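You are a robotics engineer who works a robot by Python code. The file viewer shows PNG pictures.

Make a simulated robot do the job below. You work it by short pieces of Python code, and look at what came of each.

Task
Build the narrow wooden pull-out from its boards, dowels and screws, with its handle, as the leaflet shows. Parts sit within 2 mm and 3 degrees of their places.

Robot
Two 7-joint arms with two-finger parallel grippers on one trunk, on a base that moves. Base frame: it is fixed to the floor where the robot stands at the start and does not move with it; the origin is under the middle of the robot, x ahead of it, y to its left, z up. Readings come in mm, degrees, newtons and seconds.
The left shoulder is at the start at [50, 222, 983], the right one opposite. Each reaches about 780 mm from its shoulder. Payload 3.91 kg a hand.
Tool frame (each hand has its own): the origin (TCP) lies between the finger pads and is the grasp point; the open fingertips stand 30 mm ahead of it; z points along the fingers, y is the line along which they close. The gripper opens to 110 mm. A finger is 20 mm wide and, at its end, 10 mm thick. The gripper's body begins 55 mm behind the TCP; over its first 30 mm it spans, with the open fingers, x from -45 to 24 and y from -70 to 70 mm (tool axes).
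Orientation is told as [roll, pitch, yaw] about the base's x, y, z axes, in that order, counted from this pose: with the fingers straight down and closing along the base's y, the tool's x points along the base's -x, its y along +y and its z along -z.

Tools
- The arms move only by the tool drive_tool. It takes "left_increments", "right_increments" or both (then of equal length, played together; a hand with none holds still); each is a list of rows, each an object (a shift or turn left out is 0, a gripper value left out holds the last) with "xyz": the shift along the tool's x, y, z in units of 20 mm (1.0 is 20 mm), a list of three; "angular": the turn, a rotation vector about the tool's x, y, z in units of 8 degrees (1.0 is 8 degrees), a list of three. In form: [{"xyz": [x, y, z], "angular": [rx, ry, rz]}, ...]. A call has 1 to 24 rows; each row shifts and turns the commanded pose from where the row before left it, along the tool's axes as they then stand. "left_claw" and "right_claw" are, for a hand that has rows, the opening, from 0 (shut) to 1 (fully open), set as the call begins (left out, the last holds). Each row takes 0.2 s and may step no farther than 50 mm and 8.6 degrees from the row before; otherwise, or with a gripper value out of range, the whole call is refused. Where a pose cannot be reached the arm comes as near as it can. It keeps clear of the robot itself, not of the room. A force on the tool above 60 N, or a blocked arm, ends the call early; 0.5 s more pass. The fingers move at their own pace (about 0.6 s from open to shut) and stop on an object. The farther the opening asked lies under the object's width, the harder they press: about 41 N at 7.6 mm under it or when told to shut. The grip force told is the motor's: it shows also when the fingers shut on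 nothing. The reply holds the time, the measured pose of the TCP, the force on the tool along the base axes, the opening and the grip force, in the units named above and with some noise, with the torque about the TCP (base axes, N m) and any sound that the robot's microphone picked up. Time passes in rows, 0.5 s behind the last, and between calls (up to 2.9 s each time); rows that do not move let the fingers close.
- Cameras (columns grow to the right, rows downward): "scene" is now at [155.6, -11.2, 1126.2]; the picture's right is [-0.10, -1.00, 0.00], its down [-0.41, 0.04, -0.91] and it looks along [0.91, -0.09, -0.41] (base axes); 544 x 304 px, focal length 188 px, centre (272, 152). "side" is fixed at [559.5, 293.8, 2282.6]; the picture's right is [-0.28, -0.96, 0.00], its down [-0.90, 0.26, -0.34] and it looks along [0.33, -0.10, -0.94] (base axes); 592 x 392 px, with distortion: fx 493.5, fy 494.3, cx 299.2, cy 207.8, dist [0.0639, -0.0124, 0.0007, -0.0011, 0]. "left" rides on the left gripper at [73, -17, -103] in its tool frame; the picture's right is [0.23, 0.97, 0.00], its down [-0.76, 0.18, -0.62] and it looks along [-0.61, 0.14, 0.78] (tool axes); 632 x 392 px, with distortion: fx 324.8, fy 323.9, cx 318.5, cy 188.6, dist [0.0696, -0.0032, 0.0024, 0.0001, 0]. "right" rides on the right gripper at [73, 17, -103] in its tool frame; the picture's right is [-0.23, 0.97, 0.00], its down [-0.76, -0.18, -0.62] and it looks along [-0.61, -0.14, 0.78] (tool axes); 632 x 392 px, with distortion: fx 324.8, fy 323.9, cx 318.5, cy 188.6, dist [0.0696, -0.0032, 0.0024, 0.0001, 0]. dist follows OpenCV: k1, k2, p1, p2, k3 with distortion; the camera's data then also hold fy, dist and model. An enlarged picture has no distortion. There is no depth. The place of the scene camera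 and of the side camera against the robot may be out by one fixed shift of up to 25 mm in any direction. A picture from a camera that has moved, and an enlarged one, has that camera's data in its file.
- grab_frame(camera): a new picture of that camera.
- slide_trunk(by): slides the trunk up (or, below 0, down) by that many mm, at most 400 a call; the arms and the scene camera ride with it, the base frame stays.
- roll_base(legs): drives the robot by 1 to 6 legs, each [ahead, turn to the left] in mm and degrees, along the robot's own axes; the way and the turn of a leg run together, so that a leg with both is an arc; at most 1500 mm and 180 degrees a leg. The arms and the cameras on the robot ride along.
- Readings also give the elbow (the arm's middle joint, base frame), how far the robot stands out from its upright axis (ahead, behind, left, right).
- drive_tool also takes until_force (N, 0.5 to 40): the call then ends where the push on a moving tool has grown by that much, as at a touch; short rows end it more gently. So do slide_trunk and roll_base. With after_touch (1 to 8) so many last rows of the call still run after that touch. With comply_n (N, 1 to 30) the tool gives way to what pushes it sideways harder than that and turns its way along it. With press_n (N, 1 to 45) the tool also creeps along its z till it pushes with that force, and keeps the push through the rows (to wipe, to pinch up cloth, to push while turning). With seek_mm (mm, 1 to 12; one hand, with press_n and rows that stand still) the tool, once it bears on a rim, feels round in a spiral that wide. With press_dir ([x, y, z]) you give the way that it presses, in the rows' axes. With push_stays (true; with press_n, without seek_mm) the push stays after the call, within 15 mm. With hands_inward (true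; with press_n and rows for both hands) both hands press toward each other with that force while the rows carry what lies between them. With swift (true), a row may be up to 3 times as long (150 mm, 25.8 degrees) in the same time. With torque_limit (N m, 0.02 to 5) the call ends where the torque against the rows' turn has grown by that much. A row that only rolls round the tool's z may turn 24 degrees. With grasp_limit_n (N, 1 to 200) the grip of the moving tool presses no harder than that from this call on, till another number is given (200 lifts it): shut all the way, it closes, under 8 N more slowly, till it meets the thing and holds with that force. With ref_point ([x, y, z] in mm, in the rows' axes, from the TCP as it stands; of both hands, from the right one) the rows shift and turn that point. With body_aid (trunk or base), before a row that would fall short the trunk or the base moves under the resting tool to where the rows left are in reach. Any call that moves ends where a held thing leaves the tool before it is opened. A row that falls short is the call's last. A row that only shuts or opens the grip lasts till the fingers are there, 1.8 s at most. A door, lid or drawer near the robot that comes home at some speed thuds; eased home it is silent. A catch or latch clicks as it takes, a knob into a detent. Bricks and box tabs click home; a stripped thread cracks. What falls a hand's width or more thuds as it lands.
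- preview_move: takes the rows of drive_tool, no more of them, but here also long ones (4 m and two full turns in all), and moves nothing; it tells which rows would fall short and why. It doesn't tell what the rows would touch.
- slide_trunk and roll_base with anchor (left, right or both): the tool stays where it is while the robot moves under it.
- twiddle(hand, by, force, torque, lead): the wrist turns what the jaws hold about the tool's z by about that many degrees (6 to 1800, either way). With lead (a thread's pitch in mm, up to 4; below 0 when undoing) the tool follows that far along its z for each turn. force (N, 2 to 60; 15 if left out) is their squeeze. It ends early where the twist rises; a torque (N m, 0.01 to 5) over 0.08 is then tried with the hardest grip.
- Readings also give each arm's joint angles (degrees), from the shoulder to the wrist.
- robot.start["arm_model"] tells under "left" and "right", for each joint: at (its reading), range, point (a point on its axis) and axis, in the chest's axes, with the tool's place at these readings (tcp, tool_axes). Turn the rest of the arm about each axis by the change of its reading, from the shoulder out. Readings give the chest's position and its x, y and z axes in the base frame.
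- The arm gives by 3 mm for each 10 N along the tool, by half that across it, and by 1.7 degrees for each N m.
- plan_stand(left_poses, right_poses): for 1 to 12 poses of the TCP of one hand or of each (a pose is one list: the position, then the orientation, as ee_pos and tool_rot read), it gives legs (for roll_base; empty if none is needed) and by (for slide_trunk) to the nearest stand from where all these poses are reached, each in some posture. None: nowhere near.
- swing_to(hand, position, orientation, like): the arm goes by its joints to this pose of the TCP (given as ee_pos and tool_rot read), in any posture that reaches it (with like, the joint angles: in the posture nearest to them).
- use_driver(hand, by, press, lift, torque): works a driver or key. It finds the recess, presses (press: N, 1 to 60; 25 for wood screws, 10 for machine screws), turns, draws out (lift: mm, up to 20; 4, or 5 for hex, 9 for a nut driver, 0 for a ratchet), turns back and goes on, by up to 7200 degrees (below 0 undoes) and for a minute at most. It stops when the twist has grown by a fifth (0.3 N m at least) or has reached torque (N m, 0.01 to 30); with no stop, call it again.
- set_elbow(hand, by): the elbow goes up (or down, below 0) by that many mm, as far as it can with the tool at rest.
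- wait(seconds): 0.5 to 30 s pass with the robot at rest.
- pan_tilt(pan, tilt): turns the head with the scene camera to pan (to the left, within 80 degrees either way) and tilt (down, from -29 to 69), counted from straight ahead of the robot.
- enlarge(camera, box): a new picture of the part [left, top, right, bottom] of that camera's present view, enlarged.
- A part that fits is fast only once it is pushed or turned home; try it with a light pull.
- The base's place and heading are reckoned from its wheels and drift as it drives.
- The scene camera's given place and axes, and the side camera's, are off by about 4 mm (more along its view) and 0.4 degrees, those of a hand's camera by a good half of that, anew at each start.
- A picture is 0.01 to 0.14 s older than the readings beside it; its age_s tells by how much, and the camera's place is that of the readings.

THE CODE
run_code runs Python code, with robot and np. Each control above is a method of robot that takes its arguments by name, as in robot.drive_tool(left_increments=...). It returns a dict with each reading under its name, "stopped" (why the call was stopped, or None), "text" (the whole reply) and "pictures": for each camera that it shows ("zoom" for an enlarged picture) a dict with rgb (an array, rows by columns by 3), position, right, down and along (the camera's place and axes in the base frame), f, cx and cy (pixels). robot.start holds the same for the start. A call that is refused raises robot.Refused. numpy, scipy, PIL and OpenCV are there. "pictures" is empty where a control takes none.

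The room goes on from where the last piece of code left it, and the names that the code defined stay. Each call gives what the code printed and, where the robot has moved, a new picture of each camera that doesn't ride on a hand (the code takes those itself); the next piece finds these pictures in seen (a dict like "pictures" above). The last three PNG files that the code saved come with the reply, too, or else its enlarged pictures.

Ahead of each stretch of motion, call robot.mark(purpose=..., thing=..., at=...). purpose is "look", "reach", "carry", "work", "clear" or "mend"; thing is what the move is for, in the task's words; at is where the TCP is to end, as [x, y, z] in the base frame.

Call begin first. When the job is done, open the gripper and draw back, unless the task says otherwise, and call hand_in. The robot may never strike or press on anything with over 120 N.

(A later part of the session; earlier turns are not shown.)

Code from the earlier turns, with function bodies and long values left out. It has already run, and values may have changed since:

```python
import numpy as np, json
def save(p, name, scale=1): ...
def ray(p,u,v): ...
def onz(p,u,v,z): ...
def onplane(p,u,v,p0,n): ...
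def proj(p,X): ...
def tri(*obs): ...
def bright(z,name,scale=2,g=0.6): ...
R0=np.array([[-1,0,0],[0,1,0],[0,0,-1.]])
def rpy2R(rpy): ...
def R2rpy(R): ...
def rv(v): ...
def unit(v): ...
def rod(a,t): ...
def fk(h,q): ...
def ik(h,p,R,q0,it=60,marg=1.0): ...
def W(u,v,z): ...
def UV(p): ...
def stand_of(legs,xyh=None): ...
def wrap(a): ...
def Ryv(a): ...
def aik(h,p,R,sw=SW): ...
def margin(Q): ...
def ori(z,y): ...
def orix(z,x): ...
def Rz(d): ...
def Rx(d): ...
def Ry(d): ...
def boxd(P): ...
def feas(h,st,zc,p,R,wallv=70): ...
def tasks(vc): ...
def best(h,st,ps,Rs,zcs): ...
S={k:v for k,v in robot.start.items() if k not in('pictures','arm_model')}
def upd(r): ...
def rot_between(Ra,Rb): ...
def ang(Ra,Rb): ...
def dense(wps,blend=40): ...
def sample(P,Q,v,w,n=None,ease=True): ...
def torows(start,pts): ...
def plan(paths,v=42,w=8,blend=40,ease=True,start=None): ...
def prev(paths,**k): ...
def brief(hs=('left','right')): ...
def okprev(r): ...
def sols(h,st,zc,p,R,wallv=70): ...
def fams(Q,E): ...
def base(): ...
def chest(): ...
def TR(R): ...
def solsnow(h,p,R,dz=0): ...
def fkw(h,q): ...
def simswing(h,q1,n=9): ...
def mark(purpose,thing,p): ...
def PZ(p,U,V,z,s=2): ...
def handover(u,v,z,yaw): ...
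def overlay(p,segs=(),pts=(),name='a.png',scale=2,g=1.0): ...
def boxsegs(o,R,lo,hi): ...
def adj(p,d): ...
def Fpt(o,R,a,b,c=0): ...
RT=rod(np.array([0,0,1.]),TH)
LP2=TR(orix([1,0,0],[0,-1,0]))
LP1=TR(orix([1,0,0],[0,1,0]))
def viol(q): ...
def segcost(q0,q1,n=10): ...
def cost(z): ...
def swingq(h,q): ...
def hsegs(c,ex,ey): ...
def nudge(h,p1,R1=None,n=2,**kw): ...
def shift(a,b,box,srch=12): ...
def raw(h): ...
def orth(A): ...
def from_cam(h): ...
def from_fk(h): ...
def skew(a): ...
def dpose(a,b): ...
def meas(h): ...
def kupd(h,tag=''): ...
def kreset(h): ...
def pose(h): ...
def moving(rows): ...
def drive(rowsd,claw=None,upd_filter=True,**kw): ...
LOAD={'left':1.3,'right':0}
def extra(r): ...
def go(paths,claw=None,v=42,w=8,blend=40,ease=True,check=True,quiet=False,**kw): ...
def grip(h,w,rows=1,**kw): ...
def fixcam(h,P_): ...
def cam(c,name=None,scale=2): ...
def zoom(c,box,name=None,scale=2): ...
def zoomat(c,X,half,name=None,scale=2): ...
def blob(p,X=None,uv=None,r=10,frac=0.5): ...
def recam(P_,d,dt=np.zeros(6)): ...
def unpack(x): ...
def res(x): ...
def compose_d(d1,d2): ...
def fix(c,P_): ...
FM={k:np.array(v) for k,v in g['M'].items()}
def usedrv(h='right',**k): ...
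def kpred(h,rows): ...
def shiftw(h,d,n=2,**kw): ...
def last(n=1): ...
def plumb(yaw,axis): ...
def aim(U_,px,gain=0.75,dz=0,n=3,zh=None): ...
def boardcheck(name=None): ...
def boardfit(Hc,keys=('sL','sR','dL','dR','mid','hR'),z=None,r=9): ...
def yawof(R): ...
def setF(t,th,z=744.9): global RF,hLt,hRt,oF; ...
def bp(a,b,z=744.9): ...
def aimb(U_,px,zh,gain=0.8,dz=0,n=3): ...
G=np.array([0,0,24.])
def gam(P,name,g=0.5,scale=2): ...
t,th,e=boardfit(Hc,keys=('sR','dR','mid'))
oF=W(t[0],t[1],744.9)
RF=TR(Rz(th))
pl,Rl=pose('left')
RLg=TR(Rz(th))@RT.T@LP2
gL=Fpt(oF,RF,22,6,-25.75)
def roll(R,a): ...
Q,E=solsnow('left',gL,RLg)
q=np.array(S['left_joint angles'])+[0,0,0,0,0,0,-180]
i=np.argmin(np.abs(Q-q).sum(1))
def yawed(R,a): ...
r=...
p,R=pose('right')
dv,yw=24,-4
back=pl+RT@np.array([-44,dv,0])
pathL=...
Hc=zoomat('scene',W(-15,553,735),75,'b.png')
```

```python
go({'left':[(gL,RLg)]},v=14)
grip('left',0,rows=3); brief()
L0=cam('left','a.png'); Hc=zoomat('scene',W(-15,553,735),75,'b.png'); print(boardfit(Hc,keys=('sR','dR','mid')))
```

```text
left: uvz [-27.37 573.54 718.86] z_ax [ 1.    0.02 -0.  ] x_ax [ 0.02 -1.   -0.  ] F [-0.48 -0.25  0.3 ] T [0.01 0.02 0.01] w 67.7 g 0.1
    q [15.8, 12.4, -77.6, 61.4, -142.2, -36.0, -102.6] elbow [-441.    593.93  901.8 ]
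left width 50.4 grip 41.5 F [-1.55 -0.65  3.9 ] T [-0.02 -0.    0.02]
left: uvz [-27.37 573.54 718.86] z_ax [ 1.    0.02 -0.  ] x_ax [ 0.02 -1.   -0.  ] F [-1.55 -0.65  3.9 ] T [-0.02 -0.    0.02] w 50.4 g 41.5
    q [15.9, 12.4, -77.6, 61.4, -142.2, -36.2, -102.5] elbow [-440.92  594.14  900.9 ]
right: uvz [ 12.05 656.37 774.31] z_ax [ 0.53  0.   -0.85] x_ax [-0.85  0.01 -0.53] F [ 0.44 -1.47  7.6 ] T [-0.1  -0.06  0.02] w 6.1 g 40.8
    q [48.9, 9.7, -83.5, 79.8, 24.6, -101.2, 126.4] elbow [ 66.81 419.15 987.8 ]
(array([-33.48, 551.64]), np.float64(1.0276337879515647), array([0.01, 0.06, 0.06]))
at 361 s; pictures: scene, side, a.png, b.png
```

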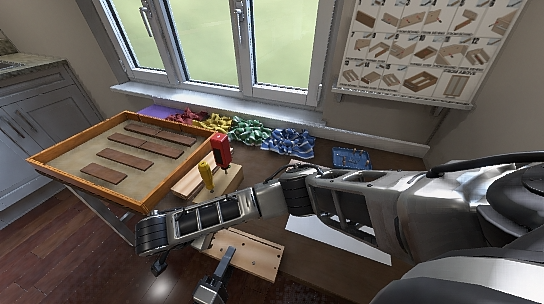

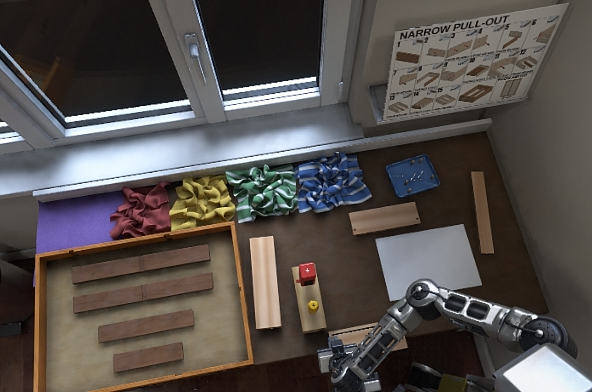

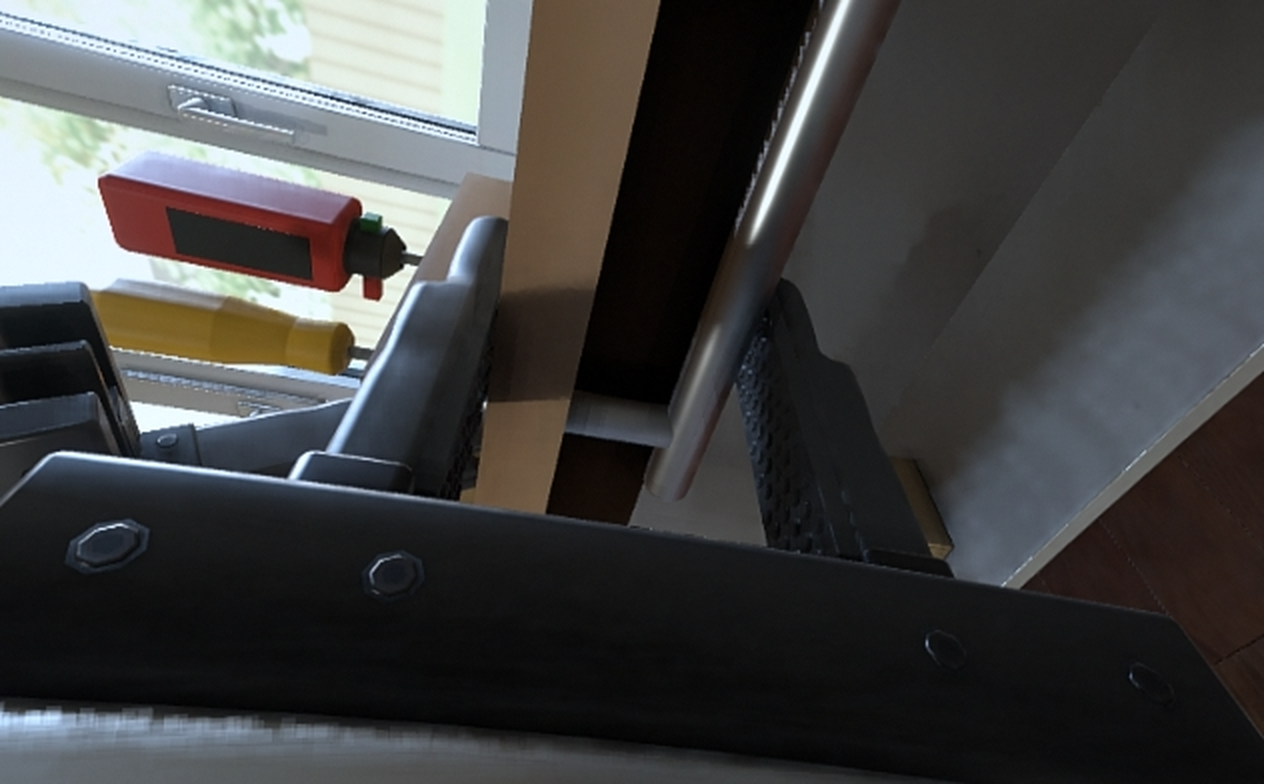

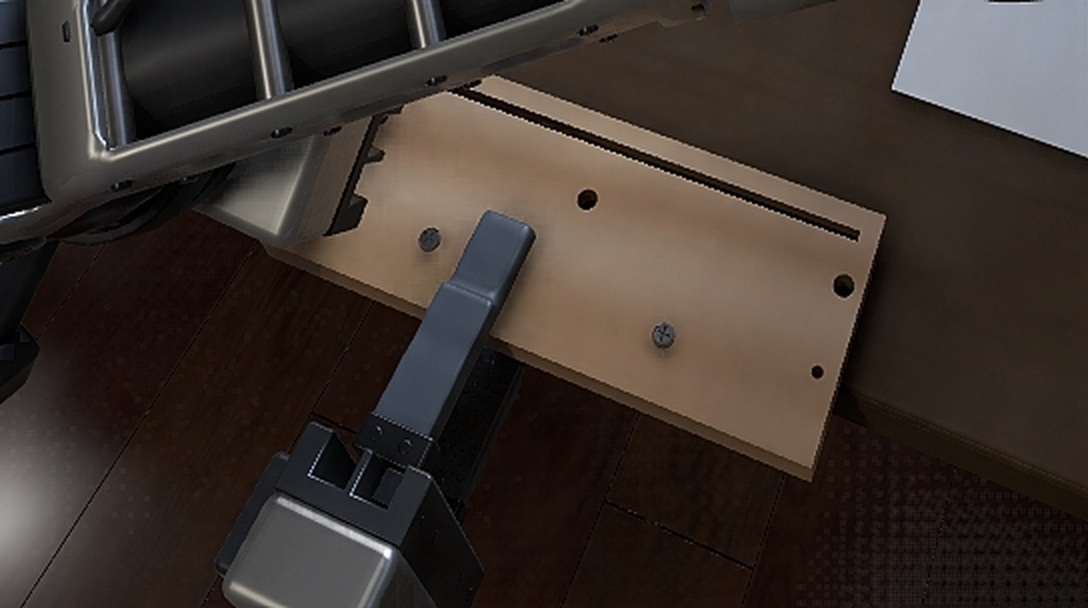

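```python
Hc=zoomat('scene',W(-15,553,735),75); t,th,e=boardfit(Hc,keys=('sR','dR','mid')); oF=W(t[0],t[1],744.9); RF=TR(Rz(th))
pl,Rl=pose('left'); FLo=Rl.T@(oF-pl); FLR=Rl.T@RF; print(FLo,FLR); LP1pose=(pl.copy(),Rl.copy())
p,R=pose('right'); mark('work','dowel',p+[0,0,4])
shiftw('right',[0,0,4.5],3); brief()
p,R=pose('right'); U1=zoomat('right',p+R@G,70); gam(U1,'a.png',0.55)
```

```text
[ 21.8  -26.05  -6.49] [[-0. -1. -0.]
 [-0.  0. -1.]
 [ 1. -0. -0.]]
left: uvz [-27.37 573.54 718.86] z_ax [ 1.    0.02 -0.  ] x_ax [ 0.02 -1.   -0.  ] F [-0.09 -1.21  2.4 ] T [ 0.12  0.02 -0.08] w 50.4 g 41.2
    q [16.0, 12.4, -77.7, 61.4, -142.3, -36.3, -102.6] elbow [-439.26  595.7   898.6 ]
right: uvz [ 12.05 656.37 778.81] z_ax [ 0.53  0.   -0.85] x_ax [-0.85  0.01 -0.53] F [ 0.42  0.84 -4.8 ] T [ 0.04 -0.13 -0.04] w 6.1 g 41.1
    q [48.9, 10.0, -83.4, 80.3, 24.6, -101.4, 126.4] elbow [ 70.31 417.17 989.8 ]
at 364 s; pictures: scene, side, a.png
```

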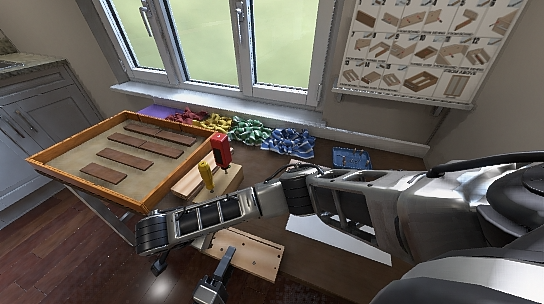

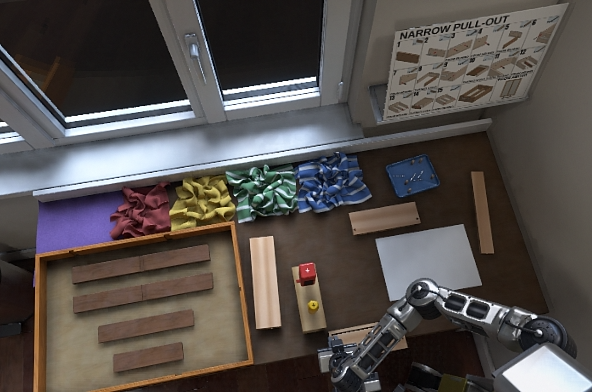

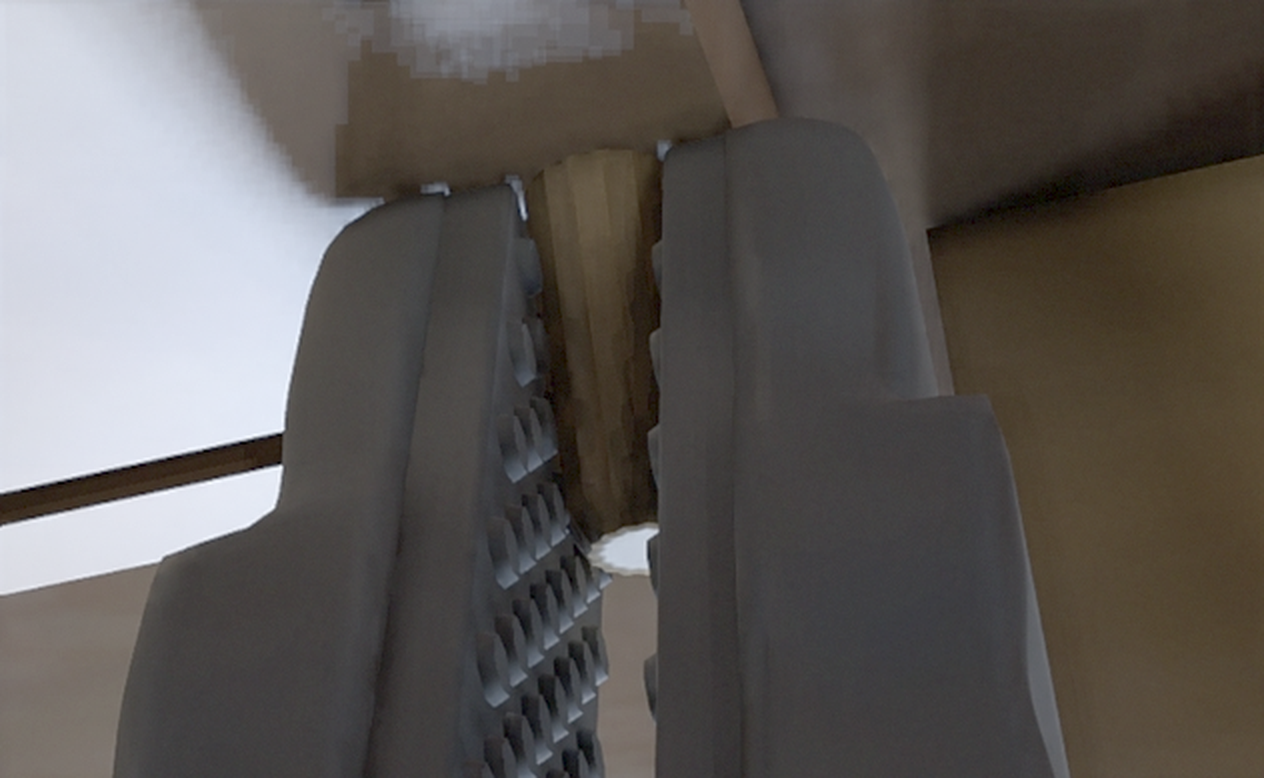

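```python
print(robot.start['arm_model']['right'])
o,C=chest(); print(UV(o))
```

```text
{'at': [105.21, -15.08, 55.1, 117.86, 55.96, 114.77, 64.83], 'range': [[-66.0, 170.0], [-23.0, 147.0], [-147.0, 147.0], [2.0, 144.0], [-164.0, 164.0], [-115.0, 115.0], [-172.0, 172.0]], 'point': [[50.0, -157.8, 0.0], [50.0, -222.2, 0.0], [133.2, -199.0, 22.6], [328.4, -160.6, 87.6], [309.8, -239.2, 136.4], [234.2, -400.1, 218.5], [234.2, -400.1, 163.5]], 'axis': [[0.0, -1.0, 0.0], [0.2624, 0.0, -0.965], [0.9317, 0.2602, 0.2534], [0.3589, -0.5525, -0.7523], [-0.3861, -0.8217, 0.4192], [0.9051, -0.4253, 0.0], [-0.0001, -0.0002, -1.0]], 'slides': [False, False, False, False, False, False, False], 'tcp': [234.2, -400.1, 28.5], 'tool_axes': [[-1.0, -0.0001, 0.0001], [-0.0001, 1.0, -0.0002], [-0.0001, -0.0002, -1.0]]}
[-295.99  334.03 1182.4 ]
at 364 s; pictures: none, as the robot has not moved
```

```python
ZS=zoomat('side',W(200,840,760),95,'a.png'); ZS2=zoomat('side',W(110,850,760),45,'b.png')
ZC=zoomat('scene',W(200,860,770),60,'c.png')
```

```text
at 367 s; pictures: a.png, b.png, c.png
```

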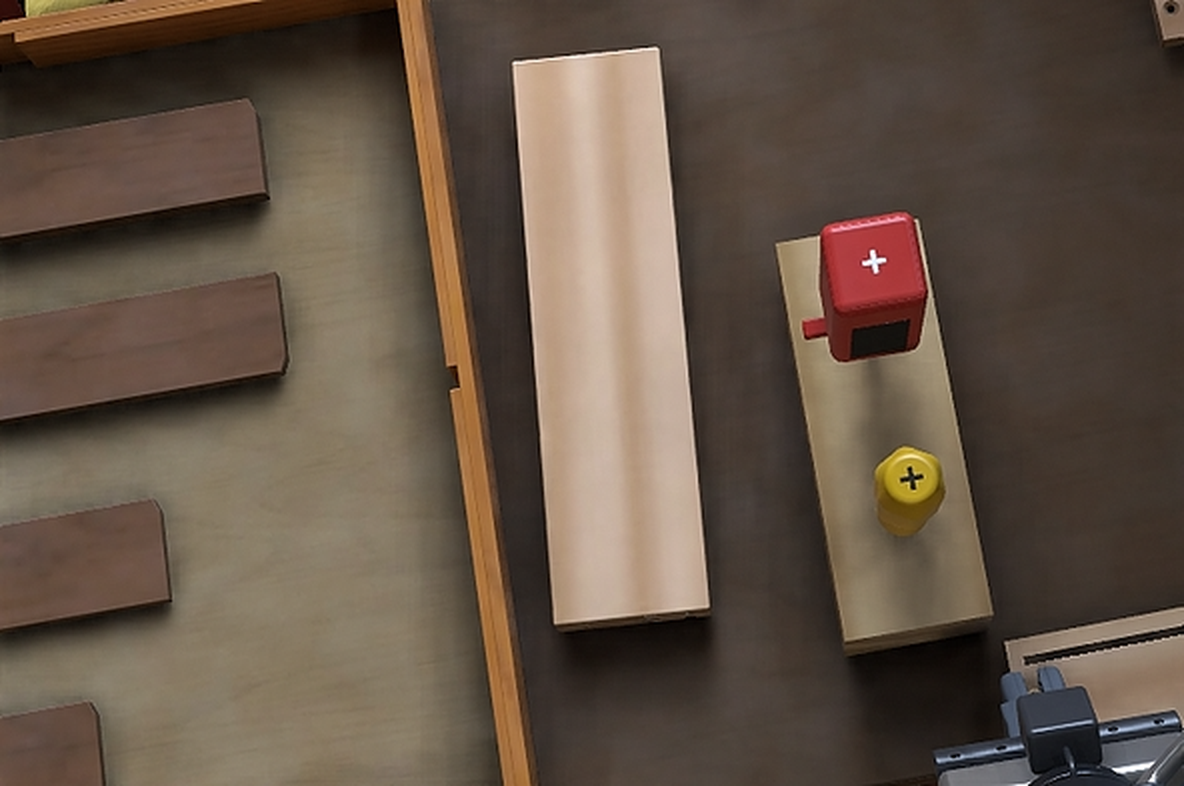

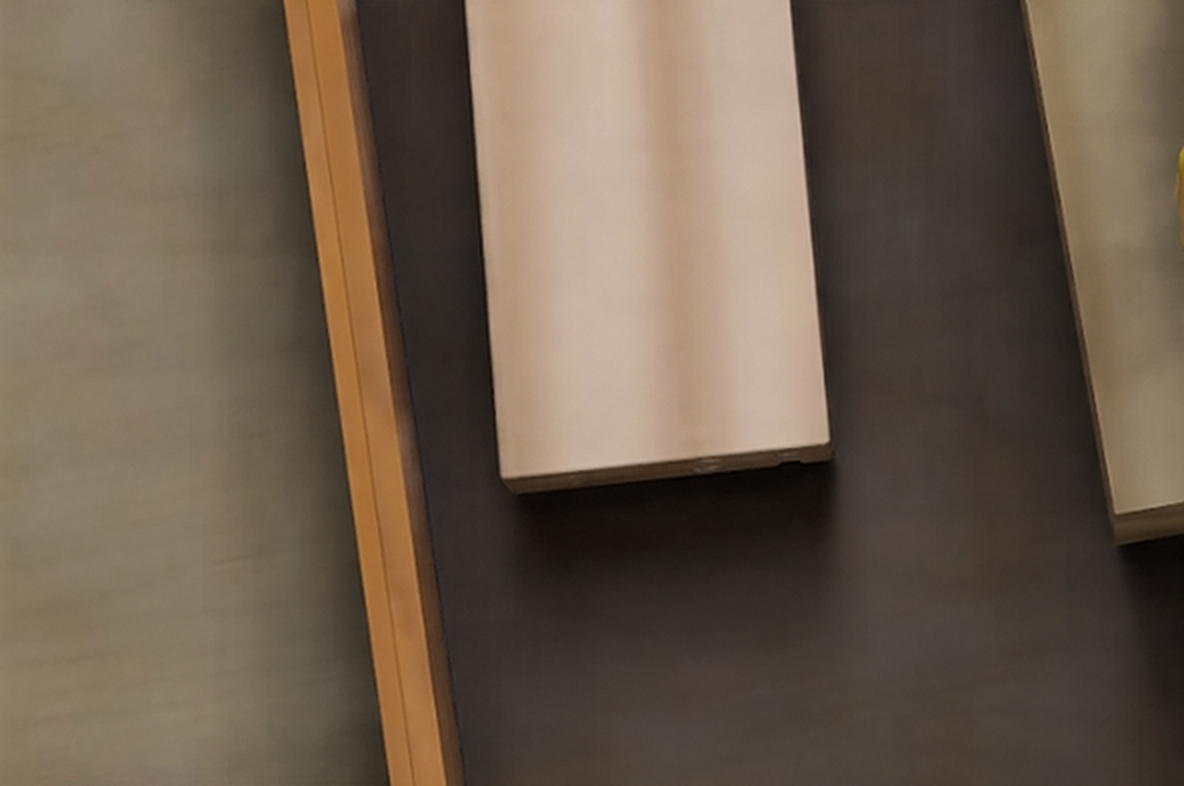

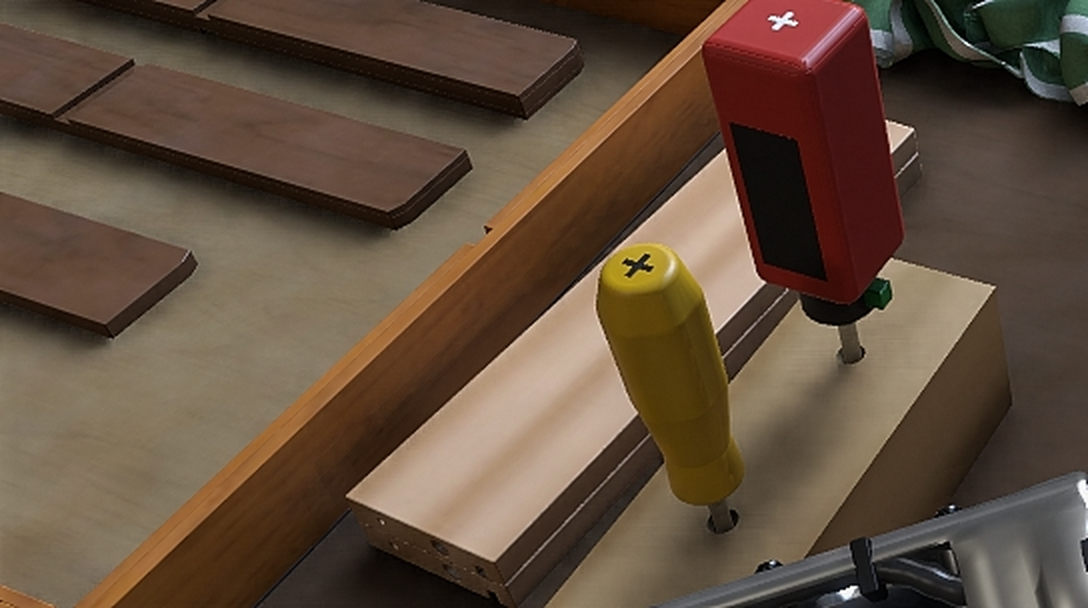

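```python
for nm,px in (('near-left',(553,624)),('near-right',(709,608)),('far-right',(659,47)),('far-left',(513,62))): print(nm,PZ(ZS,*px,760))
for nm,px in (('near-left',(346,496)),('near-right',(497,563)),('far-right',(915,128))): print('scene',nm,PZ(ZC,*px,760))
print('notch',tri((ZS,458/2,367/2),(ZC,487/2,230/2))); X=tri((ZS,458/2,367/2),(ZC,487/2,230/2))[0]; print(UV(X)); zr=X[2]
for px in ((531,785),(458,367),(417,0)): print('rim outer',PZ(ZS,*px,zr))
for px in ((409,400),(463,785),(356,0)): print('wall foot',PZ(ZS2,*px,730))
print('block',[PZ(ZS,*px,800) for px in ((776,243),(919,218),(993,616),(844,642))])
print('yellow',UV(tri((ZS,911/2,478/2),(ZC,638/2,265/2))[0]),'red',UV(tri((ZS,874/2,262/2),(ZC,783/2,21/2))[0]))
```

```text
near-left [ 95.16 873.56 760.  ]
near-right [ 89.91 799.46 760.  ]
far-right [368.29 780.43 760.  ]
far-left [372.98 854.23 760.  ]
scene near-left [ 95.31 872.16 760.  ]
scene near-right [ 90.37 797.02 760.  ]
scene far-right [368.76 780.04 760.  ]
notch (array([885.42, 392.05, 783.16]), [0.54, 0.54])
[219.12 900.27 783.16]
rim outer [ 22.63 892.29 783.16]
rim outer [219.59 899.99 783.16]
rim outer [406.06 895.98 783.16]
wall foot [119.55 893.29 730.  ]
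wall foot [ 32.98 892.95 730.  ]
wall foot [213.03 892.93 730.  ]
block [array([249.67, 739.93, 800.  ]), array([250.08, 669.85, 800.  ]), array([ 59.44, 670.13, 800.  ]), array([ 59.61, 740.05, 800.  ])]
yellow [110.6  703.03 924.88] red [199.64 703.72 954.86]
at 367 s; pictures: none, as the robot has not moved
```

```python
BOX={'table':([0,-15,700],[640,1800,730]),'wall':([-2000,-100,0],[700,-15,2500]),'shelf':([580,-15,975],[700,440,1500]),'backwall':([620,-15,700],[700,1800,2500]),
 'block':([59,670,730],[250,740,800]),'yellow':([94,687,800],[127,719,925]),'red':([177,680,800],[222,732,955]),'big':([-30,893,730],[470,1600,784]),'door':([-450,-15,1000],[-320,45,1080])}
def dbox(P,b): 
    lo,hi=np.array(b[0]),np.array(b[1]); return np.linalg.norm(np.maximum(0,np.maximum(lo-P,P-hi)),axis=-1)
def armclear(Sh,E,Wr,boxes):
    "min clearance of upper arm/forearm for each elbow E (n,3); table coords"
    ts=np.linspace(0,1,8)[None,:,None]
    up=Sh+(E[:,None]-Sh)*ts; fo=E[:,None]+(Wr-E[:,None])*ts
    ru=np.linspace(70,55,8)[None]; rf=np.array([55,50,46,45,45,45,45,48])[None]
    c=np.full(len(E),999.)
    for k,b in boxes.items(): c=np.minimum(c,np.minimum((dbox(up,b)-ru).min(1),(dbox(fo,b)-rf).min(1)))
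    return c
def opts(h,st,zc,p,R,boxes=None,fam=None):
    Rb=Rz(st[2]); o=np.array([st[0],st[1],zc]); pc=Rb.T@(np.array(p,float)-o); Rc=Rb.T@R
    Q,E,Wp=aik(h,pc,Rc)
    if not len(Q): return Q,E,np.zeros(0)
    ok=(boxd(E)>50)&(boxd((E+Wp)/2)>48)&(boxd(Wp)[0]>52)&(boxd((Wp+pc)/2)[0]>55)
    if fam is not None: ok&=fam(Q)
    Q,E=Q[ok],E[ok]
    if not len(Q): return Q,E,np.zeros(0)
    Et=E@Rb.T+o; Sh=Rb@np.array([50,222.2*(1 if h=='left' else -1),0])+o
    c=armclear(Sh,Et,Rb@Wp+o,boxes or BOX)
    return Q,Et,c
famR=lambda Q:(Q[:,2]<30)&(Q[:,5]<0)&(Q[:,1]<100)
famL=lambda Q:(Q[:,5]<0)&(Q[:,2]<0)
def score(h,st,zc,p,R,boxes=None,fam=None,cmin=15):
    Q,E,c=opts(h,st,zc,p,R,boxes,fam); ok=c>cmin
    if not ok.any(): return -99,None,0
    m=np.minimum(margin(Q[ok]),Q[ok][:,3]-20); i=np.argmax(m); return m[i],Q[ok][i],(m>5).sum()
tb=lambda R:RT.T@R
# side 1 grasp (table coords)
sy=-3.85; sn=np.array([92.5,836,760]); sdir=Rz(sy)@[1,0,0]
def side_grasp(s,al,ztop=760,camup=True):
    R=Rz(sy)@Ry(-al)@(Rz(180) if camup else np.eye(3))@R0
    tip=sn+sdir*s; tip[2]=ztop-14+10*abs(np.sin(np.radians(al)))
    return tip-R@[0,0,30],R
def side_frame(ztop=760):  # origin: near end, width centre, mid thickness; x length, y toward top edge, z outer normal
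    return np.array([sn[0],sn[1],ztop-7.5]),Rz(sy)
def side_target(end,u0=-33.5,v0=551.6,lift=0):
    if end=='L': return np.array([u0+49.4,v0+102.5,745+280+lift]),np.c_[[0,0,-1.],[-1,0,0],[0,1,0]]
    return np.array([u0+49.4,v0-102.5,745+lift]),np.c_[[0,0,1.],[-1,0,0],[0,-1,0]]
def carry(g,f0,f1):
    Rr=f1[1]@f0[1].T; return f1[0]+Rr@(g[0]-f0[0]),Rr@g[1]
LP1t=(np.array([-27.4,573.5,719]),tb(LP2))
g1=side_grasp(110,47); pl1=carry(g1,side_frame(),side_target('L',lift=15)); print(g1[0],pl1[0],pl1[1][:,2])
for st in [(-296,334,70),(-296,334,85),(-296,334,100),(-262,340,56),(-262,340,70),(-262,340,85),(-262,340,100),(-262,370,70),(-262,370,85)]:
    for zc in (1000,1060,1120,1180):
        a=score('left',st,zc,*LP1t,fam=famL); b=score('right',st,zc,*g1,fam=famR); c=score('right',st,zc,*pl1,fam=famR)
        print(st,zc,'L',round(a[0]),'pick',round(b[0]),b[1],'place',round(c[0]),c[1])
```

```text
[180.36 830.09 773.77] [ 15.9  675.37 951.94] [-0.   -0.68 -0.73]
(-296, 334, 70) 1000 L 37 pick 19 [  57.7    -2.79  -14.33   46.12  -36.36  -96.25 -101.97] place 0 [ 126.29    8.67 -144.6    65.01  151.93 -115.   -171.02]
(-296, 334, 70) 1060 L 38 pick 17 [ 55.61  -5.91  -7.21  37.01 -44.   -86.73 -96.88] place 5 [ 118.3    12.27 -138.6    67.86  144.89 -109.8  -166.2 ]
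(-296, 334, 70) 1120 L 33 pick -99 None place 9 [ 108.75   14.94 -132.3    67.9   136.71 -106.45 -162.55]
(-296, 334, 70) 1180 L 24 pick -99 None place 10 [  98.12   16.33 -125.57   65.14  127.62 -104.72 -160.55]
(-296, 334, 85) 1000 L 28 pick 21 [  44.66   -1.72   16.65   71.94  -58.36  -94.43 -119.7 ] place 2 [ 134.45   34.7  -144.21   85.26  145.13 -112.76 -157.27]
(-296, 334, 85) 1060 L 25 pick 23 [  40.28    0.46   14.02   66.16  -54.03  -90.22 -111.18] place 7 [ 125.67   38.07 -140.     87.74  139.13 -107.15 -154.56]
(-296, 334, 85) 1120 L 20 pick 28 [  37.87    4.56    7.53   56.91  -47.26  -86.17 -100.48] place 12 [ 115.12   40.5  -134.68   87.78  132.38 -102.85 -152.61]
(-296, 334, 85) 1180 L 9 pick 22 [ 40.99  -0.58  22.42  42.06 -62.71 -72.43 -94.08] place 15 [ 103.27   41.68 -128.27   85.37  125.19  -99.78 -151.7 ]
(-296, 334, 100) 1000 L 16 pick 17 [  33.78    9.31   28.69   88.56  -53.96  -98.39 -126.67] place -99 None
(-296, 334, 100) 1060 L 14 pick 21 [  28.01   10.02   27.29   83.4   -49.51  -93.94 -117.56] place 1 [ 137.36   67.95 -142.9   102.55  129.94 -114.19 -141.32]
(-296, 334, 100) 1120 L 6 pick 28 [  25.3     9.08   28.12   75.54  -49.14  -86.65 -109.78] place 6 [ 122.21   70.29 -135.1   102.59  123.02 -108.6  -142.32]
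(-296, 334, 100) 1180 L -99 pick 36 [  63.27   53.47 -105.41   64.39   49.18  -79.17  -44.1 ] place 14 [ 109.96   68.93 -132.28  100.22  118.46 -100.86 -145.19]
(-262, 340, 56) 1000 L 30 pick -99 None place -99 None
(-262, 340, 56) 1060 L 39 pick -99 None place -99 None
(-262, 340, 56) 1120 L 47 pick -99 None place 2 [ 103.45  -10.12 -130.79   47.32  139.3  -112.71 -168.7 ]
(-262, 340, 56) 1180 L 42 pick -99 None place 4 [  93.87  -10.12 -126.83   43.44  130.36 -110.45 -168.01]
(-262, 340, 70) 1000 L 38 pick 15 [  53.86   -6.48  -12.91   52.56  -41.03 -100.05 -102.96] place 2 [ 127.81    6.91 -142.48   69.13  155.15 -112.81 -166.12]
(-262, 340, 70) 1060 L 44 pick 19 [ 52.38  -3.74 -20.78  44.83 -33.02 -94.75 -93.43] place 8 [ 119.48   10.32 -137.01   71.87  147.88 -107.45 -161.42]
(-262, 340, 70) 1120 L 39 pick 10 [ 52.76 -12.65   5.9   29.6  -59.96 -79.12 -89.98] place 12 [ 111.44   11.28 -134.97   71.91  142.31 -102.49 -159.63]
(-262, 340, 70) 1180 L 31 pick -99 None place 14 [ 100.81   12.91 -129.08   69.26  133.29 -100.54 -157.12]
(-262, 340, 85) 1000 L 34 pick 17 [  42.14   -4.96   13.8    76.34  -59.93  -97.81 -118.99] place 5 [ 134.33   32.69 -141.5    88.64  148.44 -110.33 -152.07]
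(-262, 340, 85) 1060 L 31 pick 21 [  37.58   -2.5    11.07   70.79  -55.08  -93.89 -110.23] place 9 [ 125.44   35.72 -137.81   91.09  142.12 -104.57 -149.58]
(-262, 340, 85) 1120 L 26 pick 25 [ 34.98   1.94   4.67  62.06 -47.74 -90.3  -99.4 ] place 14 [ 114.99   37.87 -133.23   91.13  135.1  -100.18 -147.72]
(-262, 340, 85) 1180 L 18 pick 29 [ 35.89   6.95  -6.23  48.68 -37.89 -85.24 -86.49] place 18 [ 103.44   38.89 -127.76   88.75  127.69  -97.08 -146.81]
(-262, 340, 100) 1000 L 23 pick -99 None place -99 None
(-262, 340, 100) 1060 L 21 pick 22 [  28.58    2.07   29.65   87.65  -57.05  -93.05 -119.43] place 4 [ 132.98   65.71 -137.4   106.01  133.19 -111.02 -135.37]
(-262, 340, 100) 1120 L 16 pick 27 [  77.64   57.43 -115.32   79.97   54.02  -87.75  -39.33] place 10 [ 118.82   67.54 -131.13  106.05  125.87 -105.47 -136.57]
(-262, 340, 100) 1180 L 2 pick 32 [  68.79   51.   -114.53   69.24   53.62  -80.75  -37.57] place 17 [ 108.25   65.85 -130.36  103.67  120.93  -97.8  -139.73]
(-262, 370, 70) 1000 L 36 pick 14 [  46.25   -8.76   -6.61   65.72  -49.22 -101.19 -110.54] place 5 [ 130.97   12.36 -139.81   79.57  153.72 -109.73 -161.61]
(-262, 370, 70) 1060 L 41 pick 17 [  43.59   -4.42  -13.91   59.53  -40.95  -97.59 -100.5 ] place 10 [ 121.65   15.92 -134.43   82.11  146.06 -104.73 -156.58]
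(-262, 370, 70) 1120 L 38 pick 21 [ 43.55  -1.7  -21.5   49.25 -33.56 -91.56 -90.02] place 15 [ 113.01   16.92 -132.43   82.15  139.9   -99.91 -154.6 ]
(-262, 370, 70) 1180 L 31 pick 11 [ 45.56 -11.48   5.18  30.66 -60.68 -74.51 -85.78] place 17 [ 103.62   17.18 -130.2    79.68  133.31  -96.44 -153.51]
(-262, 370, 85) 1000 L 34 pick 15 [  37.67   -8.3    16.97   85.81  -63.2   -96.95 -124.39] place 6 [ 137.09   37.8  -140.12   97.05  147.64 -109.06 -147.36]
(-262, 370, 85) 1060 L 32 pick 19 [  31.8    -3.15   11.42   80.59  -55.07  -95.58 -113.94] place 11 [ 127.24   41.02 -136.24   99.48  140.62 -103.48 -144.81]
(-262, 370, 85) 1120 L 27 pick 24 [  82.72   35.74 -123.32   72.59   59.33  -85.42  -40.39] place 16 [ 115.65   43.29 -131.25   99.52  132.88  -99.32 -142.88]
(-262, 370, 85) 1180 L 19 pick 31 [  68.68   32.64 -111.52   61.08   49.91  -83.51  -43.2 ] place 19 [ 102.87   44.36 -125.19   97.16  124.79  -96.48 -141.93]
at 367 s; pictures: none, as the robot has not moved
```

```python
def oz(z,x):
    z=unit(np.array(z,float)); x=np.array(x,float); x=unit(x-z*(x@z)); return np.c_[x,np.cross(z,x),z]
SC={'s1':((509,317),(514,352.7)),'s2':((486.7,299.4),(511,275.5)),'s3':((493.6,271.7),(517,247)),'s4':((485,292),(484,257.4))}
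def screw_grasp(k,sg=1):
    h,t_=np.array(SC[k][0]),np.array(SC[k][1]); d=unit(np.r_[t_-h,0]); c=np.r_[h,763.5]+d*14
    return c,oz([0,0,-1],-d*sg)
g2=side_grasp(110,0,745,True); g2b=side_grasp(110,0,745,False)
POS={'pick1':[g1],'place1':[pl1],
 's1':[screw_grasp('s1')],'s2':[screw_grasp('s2')],'s3':[screw_grasp('s3')],'s4':[screw_grasp('s4')],
 'ins':[(np.array([31,650,1045])-26*np.array([-np.cos(np.radians(a)),np.sin(np.radians(a)),0]),oz([-np.cos(np.radians(a)),np.sin(np.radians(a)),0],[0,0,1])) for a in (15,)],
 'drvpick':[(np.array([197,705,908.]),Rz(90)@R0)],
 'drv':[(np.array([31,650,1225.]),Rz(a)@R0) for a in (30,60,90,120)],
 'drvlow':[(np.array([31,650,1195.]),Rz(a)@R0) for a in (30,60,90,120)],
 'pick2':[g2,g2b],'place2':[carry(g,side_frame(745),side_target('R',u0=-38,v0=700,lift=15)) for g in (g2,g2b)]}
LPOS={'P1':LP1t,'P1b':(np.array([-32,722,719.]),tb(LP2)),'P2a':(np.array([9,730,1036.]),tb(LP1)),'P2b':(np.array([9,525,1036.]),tb(LP1))}
def table(st,zcs):
    print(st)
    for zc in zcs:
        s=f'{zc}: '
        for k,L in LPOS.items(): s+=f'{k} {score("left",st,zc,*L,fam=famL)[0]:.0f} | '
        for k,L in POS.items(): s+=f'{k} '+'/'.join(f'{score("right",st,zc,*g,fam=famR)[0]:.0f}' for g in L)+' | '
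        print(s)
for st in [(-272,387,76),(-266,382,70),(-266,382,82),(-280,385,82)]: table(st,(1060,1100,1140,1180,1220))
```

```text
(-272, 387, 76)
1060: P1 36 | P1b 37 | P2a 37 | P2b -99 | pick1 18 | place1 11 | s1 17 | s2 20 | s3 15 | s4 -99 | ins 25 | drvpick 26 | drv 3/3/3/3 | drvlow 6/6/6/6 | pick2 -99/-99 | place2 -99/-99 | 
1100: P1 34 | P1b 32 | P2a 38 | P2b -99 | pick1 20 | place1 13 | s1 9 | s2 12 | s3 6 | s4 19 | ins 26 | drvpick 31 | drv 7/7/7/7 | drvlow 10/10/10/10 | pick2 -99/-99 | place2 4/4 | 
1140: P1 30 | P1b 27 | P2a 38 | P2b -99 | pick1 24 | place1 17 | s1 -99 | s2 6 | s3 -99 | s4 15 | ins 26 | drvpick 36 | drv 10/10/10/10 | drvlow 14/14/14/14 | pick2 -99/-99 | place2 12/12 | 
1180: P1 25 | P1b 11 | P2a 38 | P2b -99 | pick1 33 | place1 19 | s1 -99 | s2 -99 | s3 -99 | s4 -2 | ins 26 | drvpick 39 | drv 15/15/15/15 | drvlow 18/18/18/18 | pick2 -99/-99 | place2 21/21 | 
1220: P1 16 | P1b -99 | P2a 37 | P2b -99 | pick1 21 | place1 21 | s1 -99 | s2 -99 | s3 -99 | s4 -99 | ins 26 | drvpick 43 | drv 19/19/19/19 | drvlow 22/22/22/22 | pick2 -99/-99 | place2 30/30 | 
(-266, 382, 70)
1060: P1 39 | P1b 44 | P2a 31 | P2b 13 | pick1 18 | place1 12 | s1 22 | s2 28 | s3 22 | s4 -99 | ins 28 | drvpick 30 | drv 7/7/7/7 | drvlow 10/10/10/10 | pick2 -99/-99 | place2 -99/-99 | 
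1100: P1 39 | P1b 39 | P2a 32 | P2b 14 | pick1 20 | place1 14 | s1 15 | s2 23 | s3 15 | s4 29 | ins 28 | drvpick 32 | drv 11/11/11/11 | drvlow 15/15/15/15 | pick2 -99/-99 | place2 4/4 | 
1140: P1 35 | P1b 35 | P2a 35 | P2b 17 | pick1 22 | place1 16 | s1 2 | s2 14 | s3 3 | s4 21 | ins 28 | drvpick 35 | drv 15/15/15/15 | drvlow 18/18/18/18 | pick2 -99/-99 | place2 12/12 | 
1180: P1 30 | P1b 22 | P2a 38 | P2b 21 | pick1 19 | place1 18 | s1 -99 | s2 -6 | s3 -99 | s4 10 | ins 29 | drvpick 39 | drv 20/20/20/20 | drvlow 22/22/22/22 | pick2 -99/-99 | place2 21/21 | 
1220: P1 23 | P1b -99 | P2a 42 | P2b 25 | pick1 -6 | place1 19 | s1 -99 | s2 -99 | s3 -99 | s4 -99 | ins 29 | drvpick 42 | drv 23/23/23/23 | drvlow 26/26/26/26 | pick2 -99/-99 | place2 31/31 | 
(-266, 382, 82)
1060: P1 34 | P1b 30 | P2a 33 | P2b -99 | pick1 18 | place1 11 | s1 11 | s2 -99 | s3 16 | s4 -99 | ins -99 | drvpick 23 | drv 1/1/1/1 | drvlow 3/3/3/3 | pick2 -99/-99 | place2 -99/-99 | 
1100: P1 31 | P1b 26 | P2a 33 | P2b -99 | pick1 21 | place1 14 | s1 -99 | s2 8 | s3 7 | s4 14 | ins -99 | drvpick 29 | drv 4/4/4/4 | drvlow 6/6/6/6 | pick2 -99/-99 | place2 4/4 | 
1140: P1 27 | P1b 20 | P2a 33 | P2b -99 | pick1 29 | place1 17 | s1 -3 | s2 8 | s3 -99 | s4 8 | ins -99 | drvpick 33 | drv 8/8/8/8 | drvlow 9/9/9/9 | pick2 -99/-99 | place2 12/12 | 
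1180: P1 21 | P1b -99 | P2a 32 | P2b -99 | pick1 32 | place1 18 | s1 -99 | s2 -99 | s3 -99 | s4 0 | ins 25 | drvpick 40 | drv 10/10/10/10 | drvlow 14/14/14/14 | pick2 7/7 | place2 21/21 | 
1220: P1 10 | P1b -99 | P2a 32 | P2b -99 | pick1 30 | place1 21 | s1 -99 | s2 -99 | s3 -99 | s4 -99 | ins 27 | drvpick 43 | drv 15/15/15/15 | drvlow 18/18/18/18 | pick2 16/16 | place2 30/30 | 
(-280, 385, 82)
1060: P1 31 | P1b 28 | P2a 30 | P2b -99 | pick1 19 | place1 11 | s1 7 | s2 14 | s3 -0 | s4 21 | ins -99 | drvpick 23 | drv -99/-99/-99/-99 | drvlow 1/1/1/1 | pick2 -99/-99 | place2 -99/-99 | 
1100: P1 28 | P1b 24 | P2a 30 | P2b -99 | pick1 22 | place1 13 | s1 -99 | s2 5 | s3 -99 | s4 8 | ins -99 | drvpick 26 | drv 3/3/3/3 | drvlow 4/4/4/4 | pick2 -99/-99 | place2 4/4 | 
1140: P1 24 | P1b 18 | P2a 30 | P2b -99 | pick1 29 | place1 16 | s1 -99 | s2 -99 | s3 -99 | s4 2 | ins -99 | drvpick 33 | drv 5/5/5/5 | drvlow 9/9/9/9 | pick2 -99/-99 | place2 13/13 | 
1180: P1 19 | P1b -99 | P2a 29 | P2b -99 | pick1 33 | place1 18 | s1 -99 | s2 -99 | s3 -99 | s4 -99 | ins 25 | drvpick 40 | drv 10/10/10/10 | drvlow 12/12/12/12 | pick2 8/8 | place2 22/22 | 
1220: P1 -99 | P1b -99 | P2a 29 | P2b -99 | pick1 30 | place1 21 | s1 -99 | s2 -99 | s3 -99 | s4 -99 | ins 25 | drvpick 44 | drv 13/13/13/13 | drvlow 15/15/15/15 | pick2 13/13 | place2 31/31 |
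at 367 s; pictures: none, as the robot has not moved
```

```python
for st in [(-266,382,70),(-262,390,72),(-258,398,72),(-262,390,76)]:
    print(st,'shoulder',(Rz(st[2])@[50,-222.2,0]+[st[0],st[1],0]).round())
    for zc in (1120,1150,1180):
        s_=f'{zc} P1 {score("left",st,zc,*LP1t,fam=famL)[0]:.0f} P1b {score("left",st,zc,*LPOS["P1b"],fam=famL)[0]:.0f} P2b {score("left",st,zc,*LPOS["P2b"],fam=famL)[0]:.0f}: '
        for s,al in ((60,0),(80,0),(80,8),(100,8),(100,15),(120,15),(140,22)):
            g=side_grasp(s,al,745,False); pp=carry(g,side_frame(745),side_target('R',u0=-38,v0=700,lift=0))
            s_+=f'({s},{al}) {score("right",st,zc,*g,fam=famR)[0]:.0f}/{score("right",st,zc,*pp,fam=famR,cmin=8)[0]:.0f} '
        print(s_)
```

```text
(-266, 382, 70) shoulder [-40. 353.   0.]
1120 P1 37 P1b 37 P2b 15: (60,0) 5/22 (80,0) -99/18 (80,8) 13/25 (100,8) -99/20 (100,15) 17/26 (120,15) -99/22 (140,22) -99/23 
1150 P1 34 P1b 33 P2b 18: (60,0) 10/29 (80,0) -99/25 (80,8) 22/32 (100,8) 2/27 (100,15) 22/34 (120,15) 2/29 (140,22) -99/30 
1180 P1 30 P1b 22 P2b 21: (60,0) 19/37 (80,0) -99/32 (80,8) 21/36 (100,8) 7/34 (100,15) 21/34 (120,15) 7/35 (140,22) 7/32 
(-262, 390, 72) shoulder [-35. 369.   0.]
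1120 P1 36 P1b 36 P2b -99: (60,0) 8/22 (80,0) -99/17 (80,8) 12/24 (100,8) 0/20 (100,15) 16/26 (120,15) 0/21 (140,22) -99/23 
1150 P1 33 P1b 32 P2b -99: (60,0) 13/29 (80,0) -99/24 (80,8) 17/32 (100,8) 5/27 (100,15) 21/33 (120,15) 5/28 (140,22) 1/30 
1180 P1 29 P1b 22 P2b -99: (60,0) 18/36 (80,0) 3/31 (80,8) 27/36 (100,8) 11/34 (100,15) 30/34 (120,15) 10/35 (140,22) 7/33 
(-258, 398, 72) shoulder [-31. 377.   0.]
1120 P1 37 P1b 37 P2b -99: (60,0) 7/22 (80,0) -99/17 (80,8) 11/24 (100,8) -99/20 (100,15) 16/26 (120,15) -99/21 (140,22) -99/22 
1150 P1 34 P1b 33 P2b -99: (60,0) 13/29 (80,0) 1/24 (80,8) 16/31 (100,8) 5/27 (100,15) 21/33 (120,15) 5/28 (140,22) 1/30 
1180 P1 30 P1b 25 P2b -99: (60,0) 18/36 (80,0) 6/31 (80,8) 26/36 (100,8) 10/34 (100,15) 26/33 (120,15) 10/35 (140,22) 6/32 
(-262, 390, 76) shoulder [-34. 385.   0.]
1120 P1 34 P1b 32 P2b -99: (60,0) 6/22 (80,0) -99/17 (80,8) 15/24 (100,8) 2/20 (100,15) 15/26 (120,15) 3/21 (140,22) -99/22 
1150 P1 30 P1b 28 P2b -99: (60,0) 12/29 (80,0) 4/24 (80,8) 21/31 (100,8) 8/27 (100,15) 21/33 (120,15) 8/28 (140,22) 4/30 
1180 P1 26 P1b 16 P2b -99: (60,0) 18/36 (80,0) 10/31 (80,8) 27/35 (100,8) 14/34 (100,15) 27/33 (120,15) 14/35 (140,22) 10/32
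at 367 s; pictures: none, as the robot has not moved
```

```python
ZA=zoomat('side',W(330,330,735),110,'a.png'); ZB=zoomat('side',W(340,130,735),75,'b.png'); ZC=zoomat('scene',W(300,250,735),75,'c.png')
```

```text
at 369 s; pictures: a.png, b.png, c.png
```

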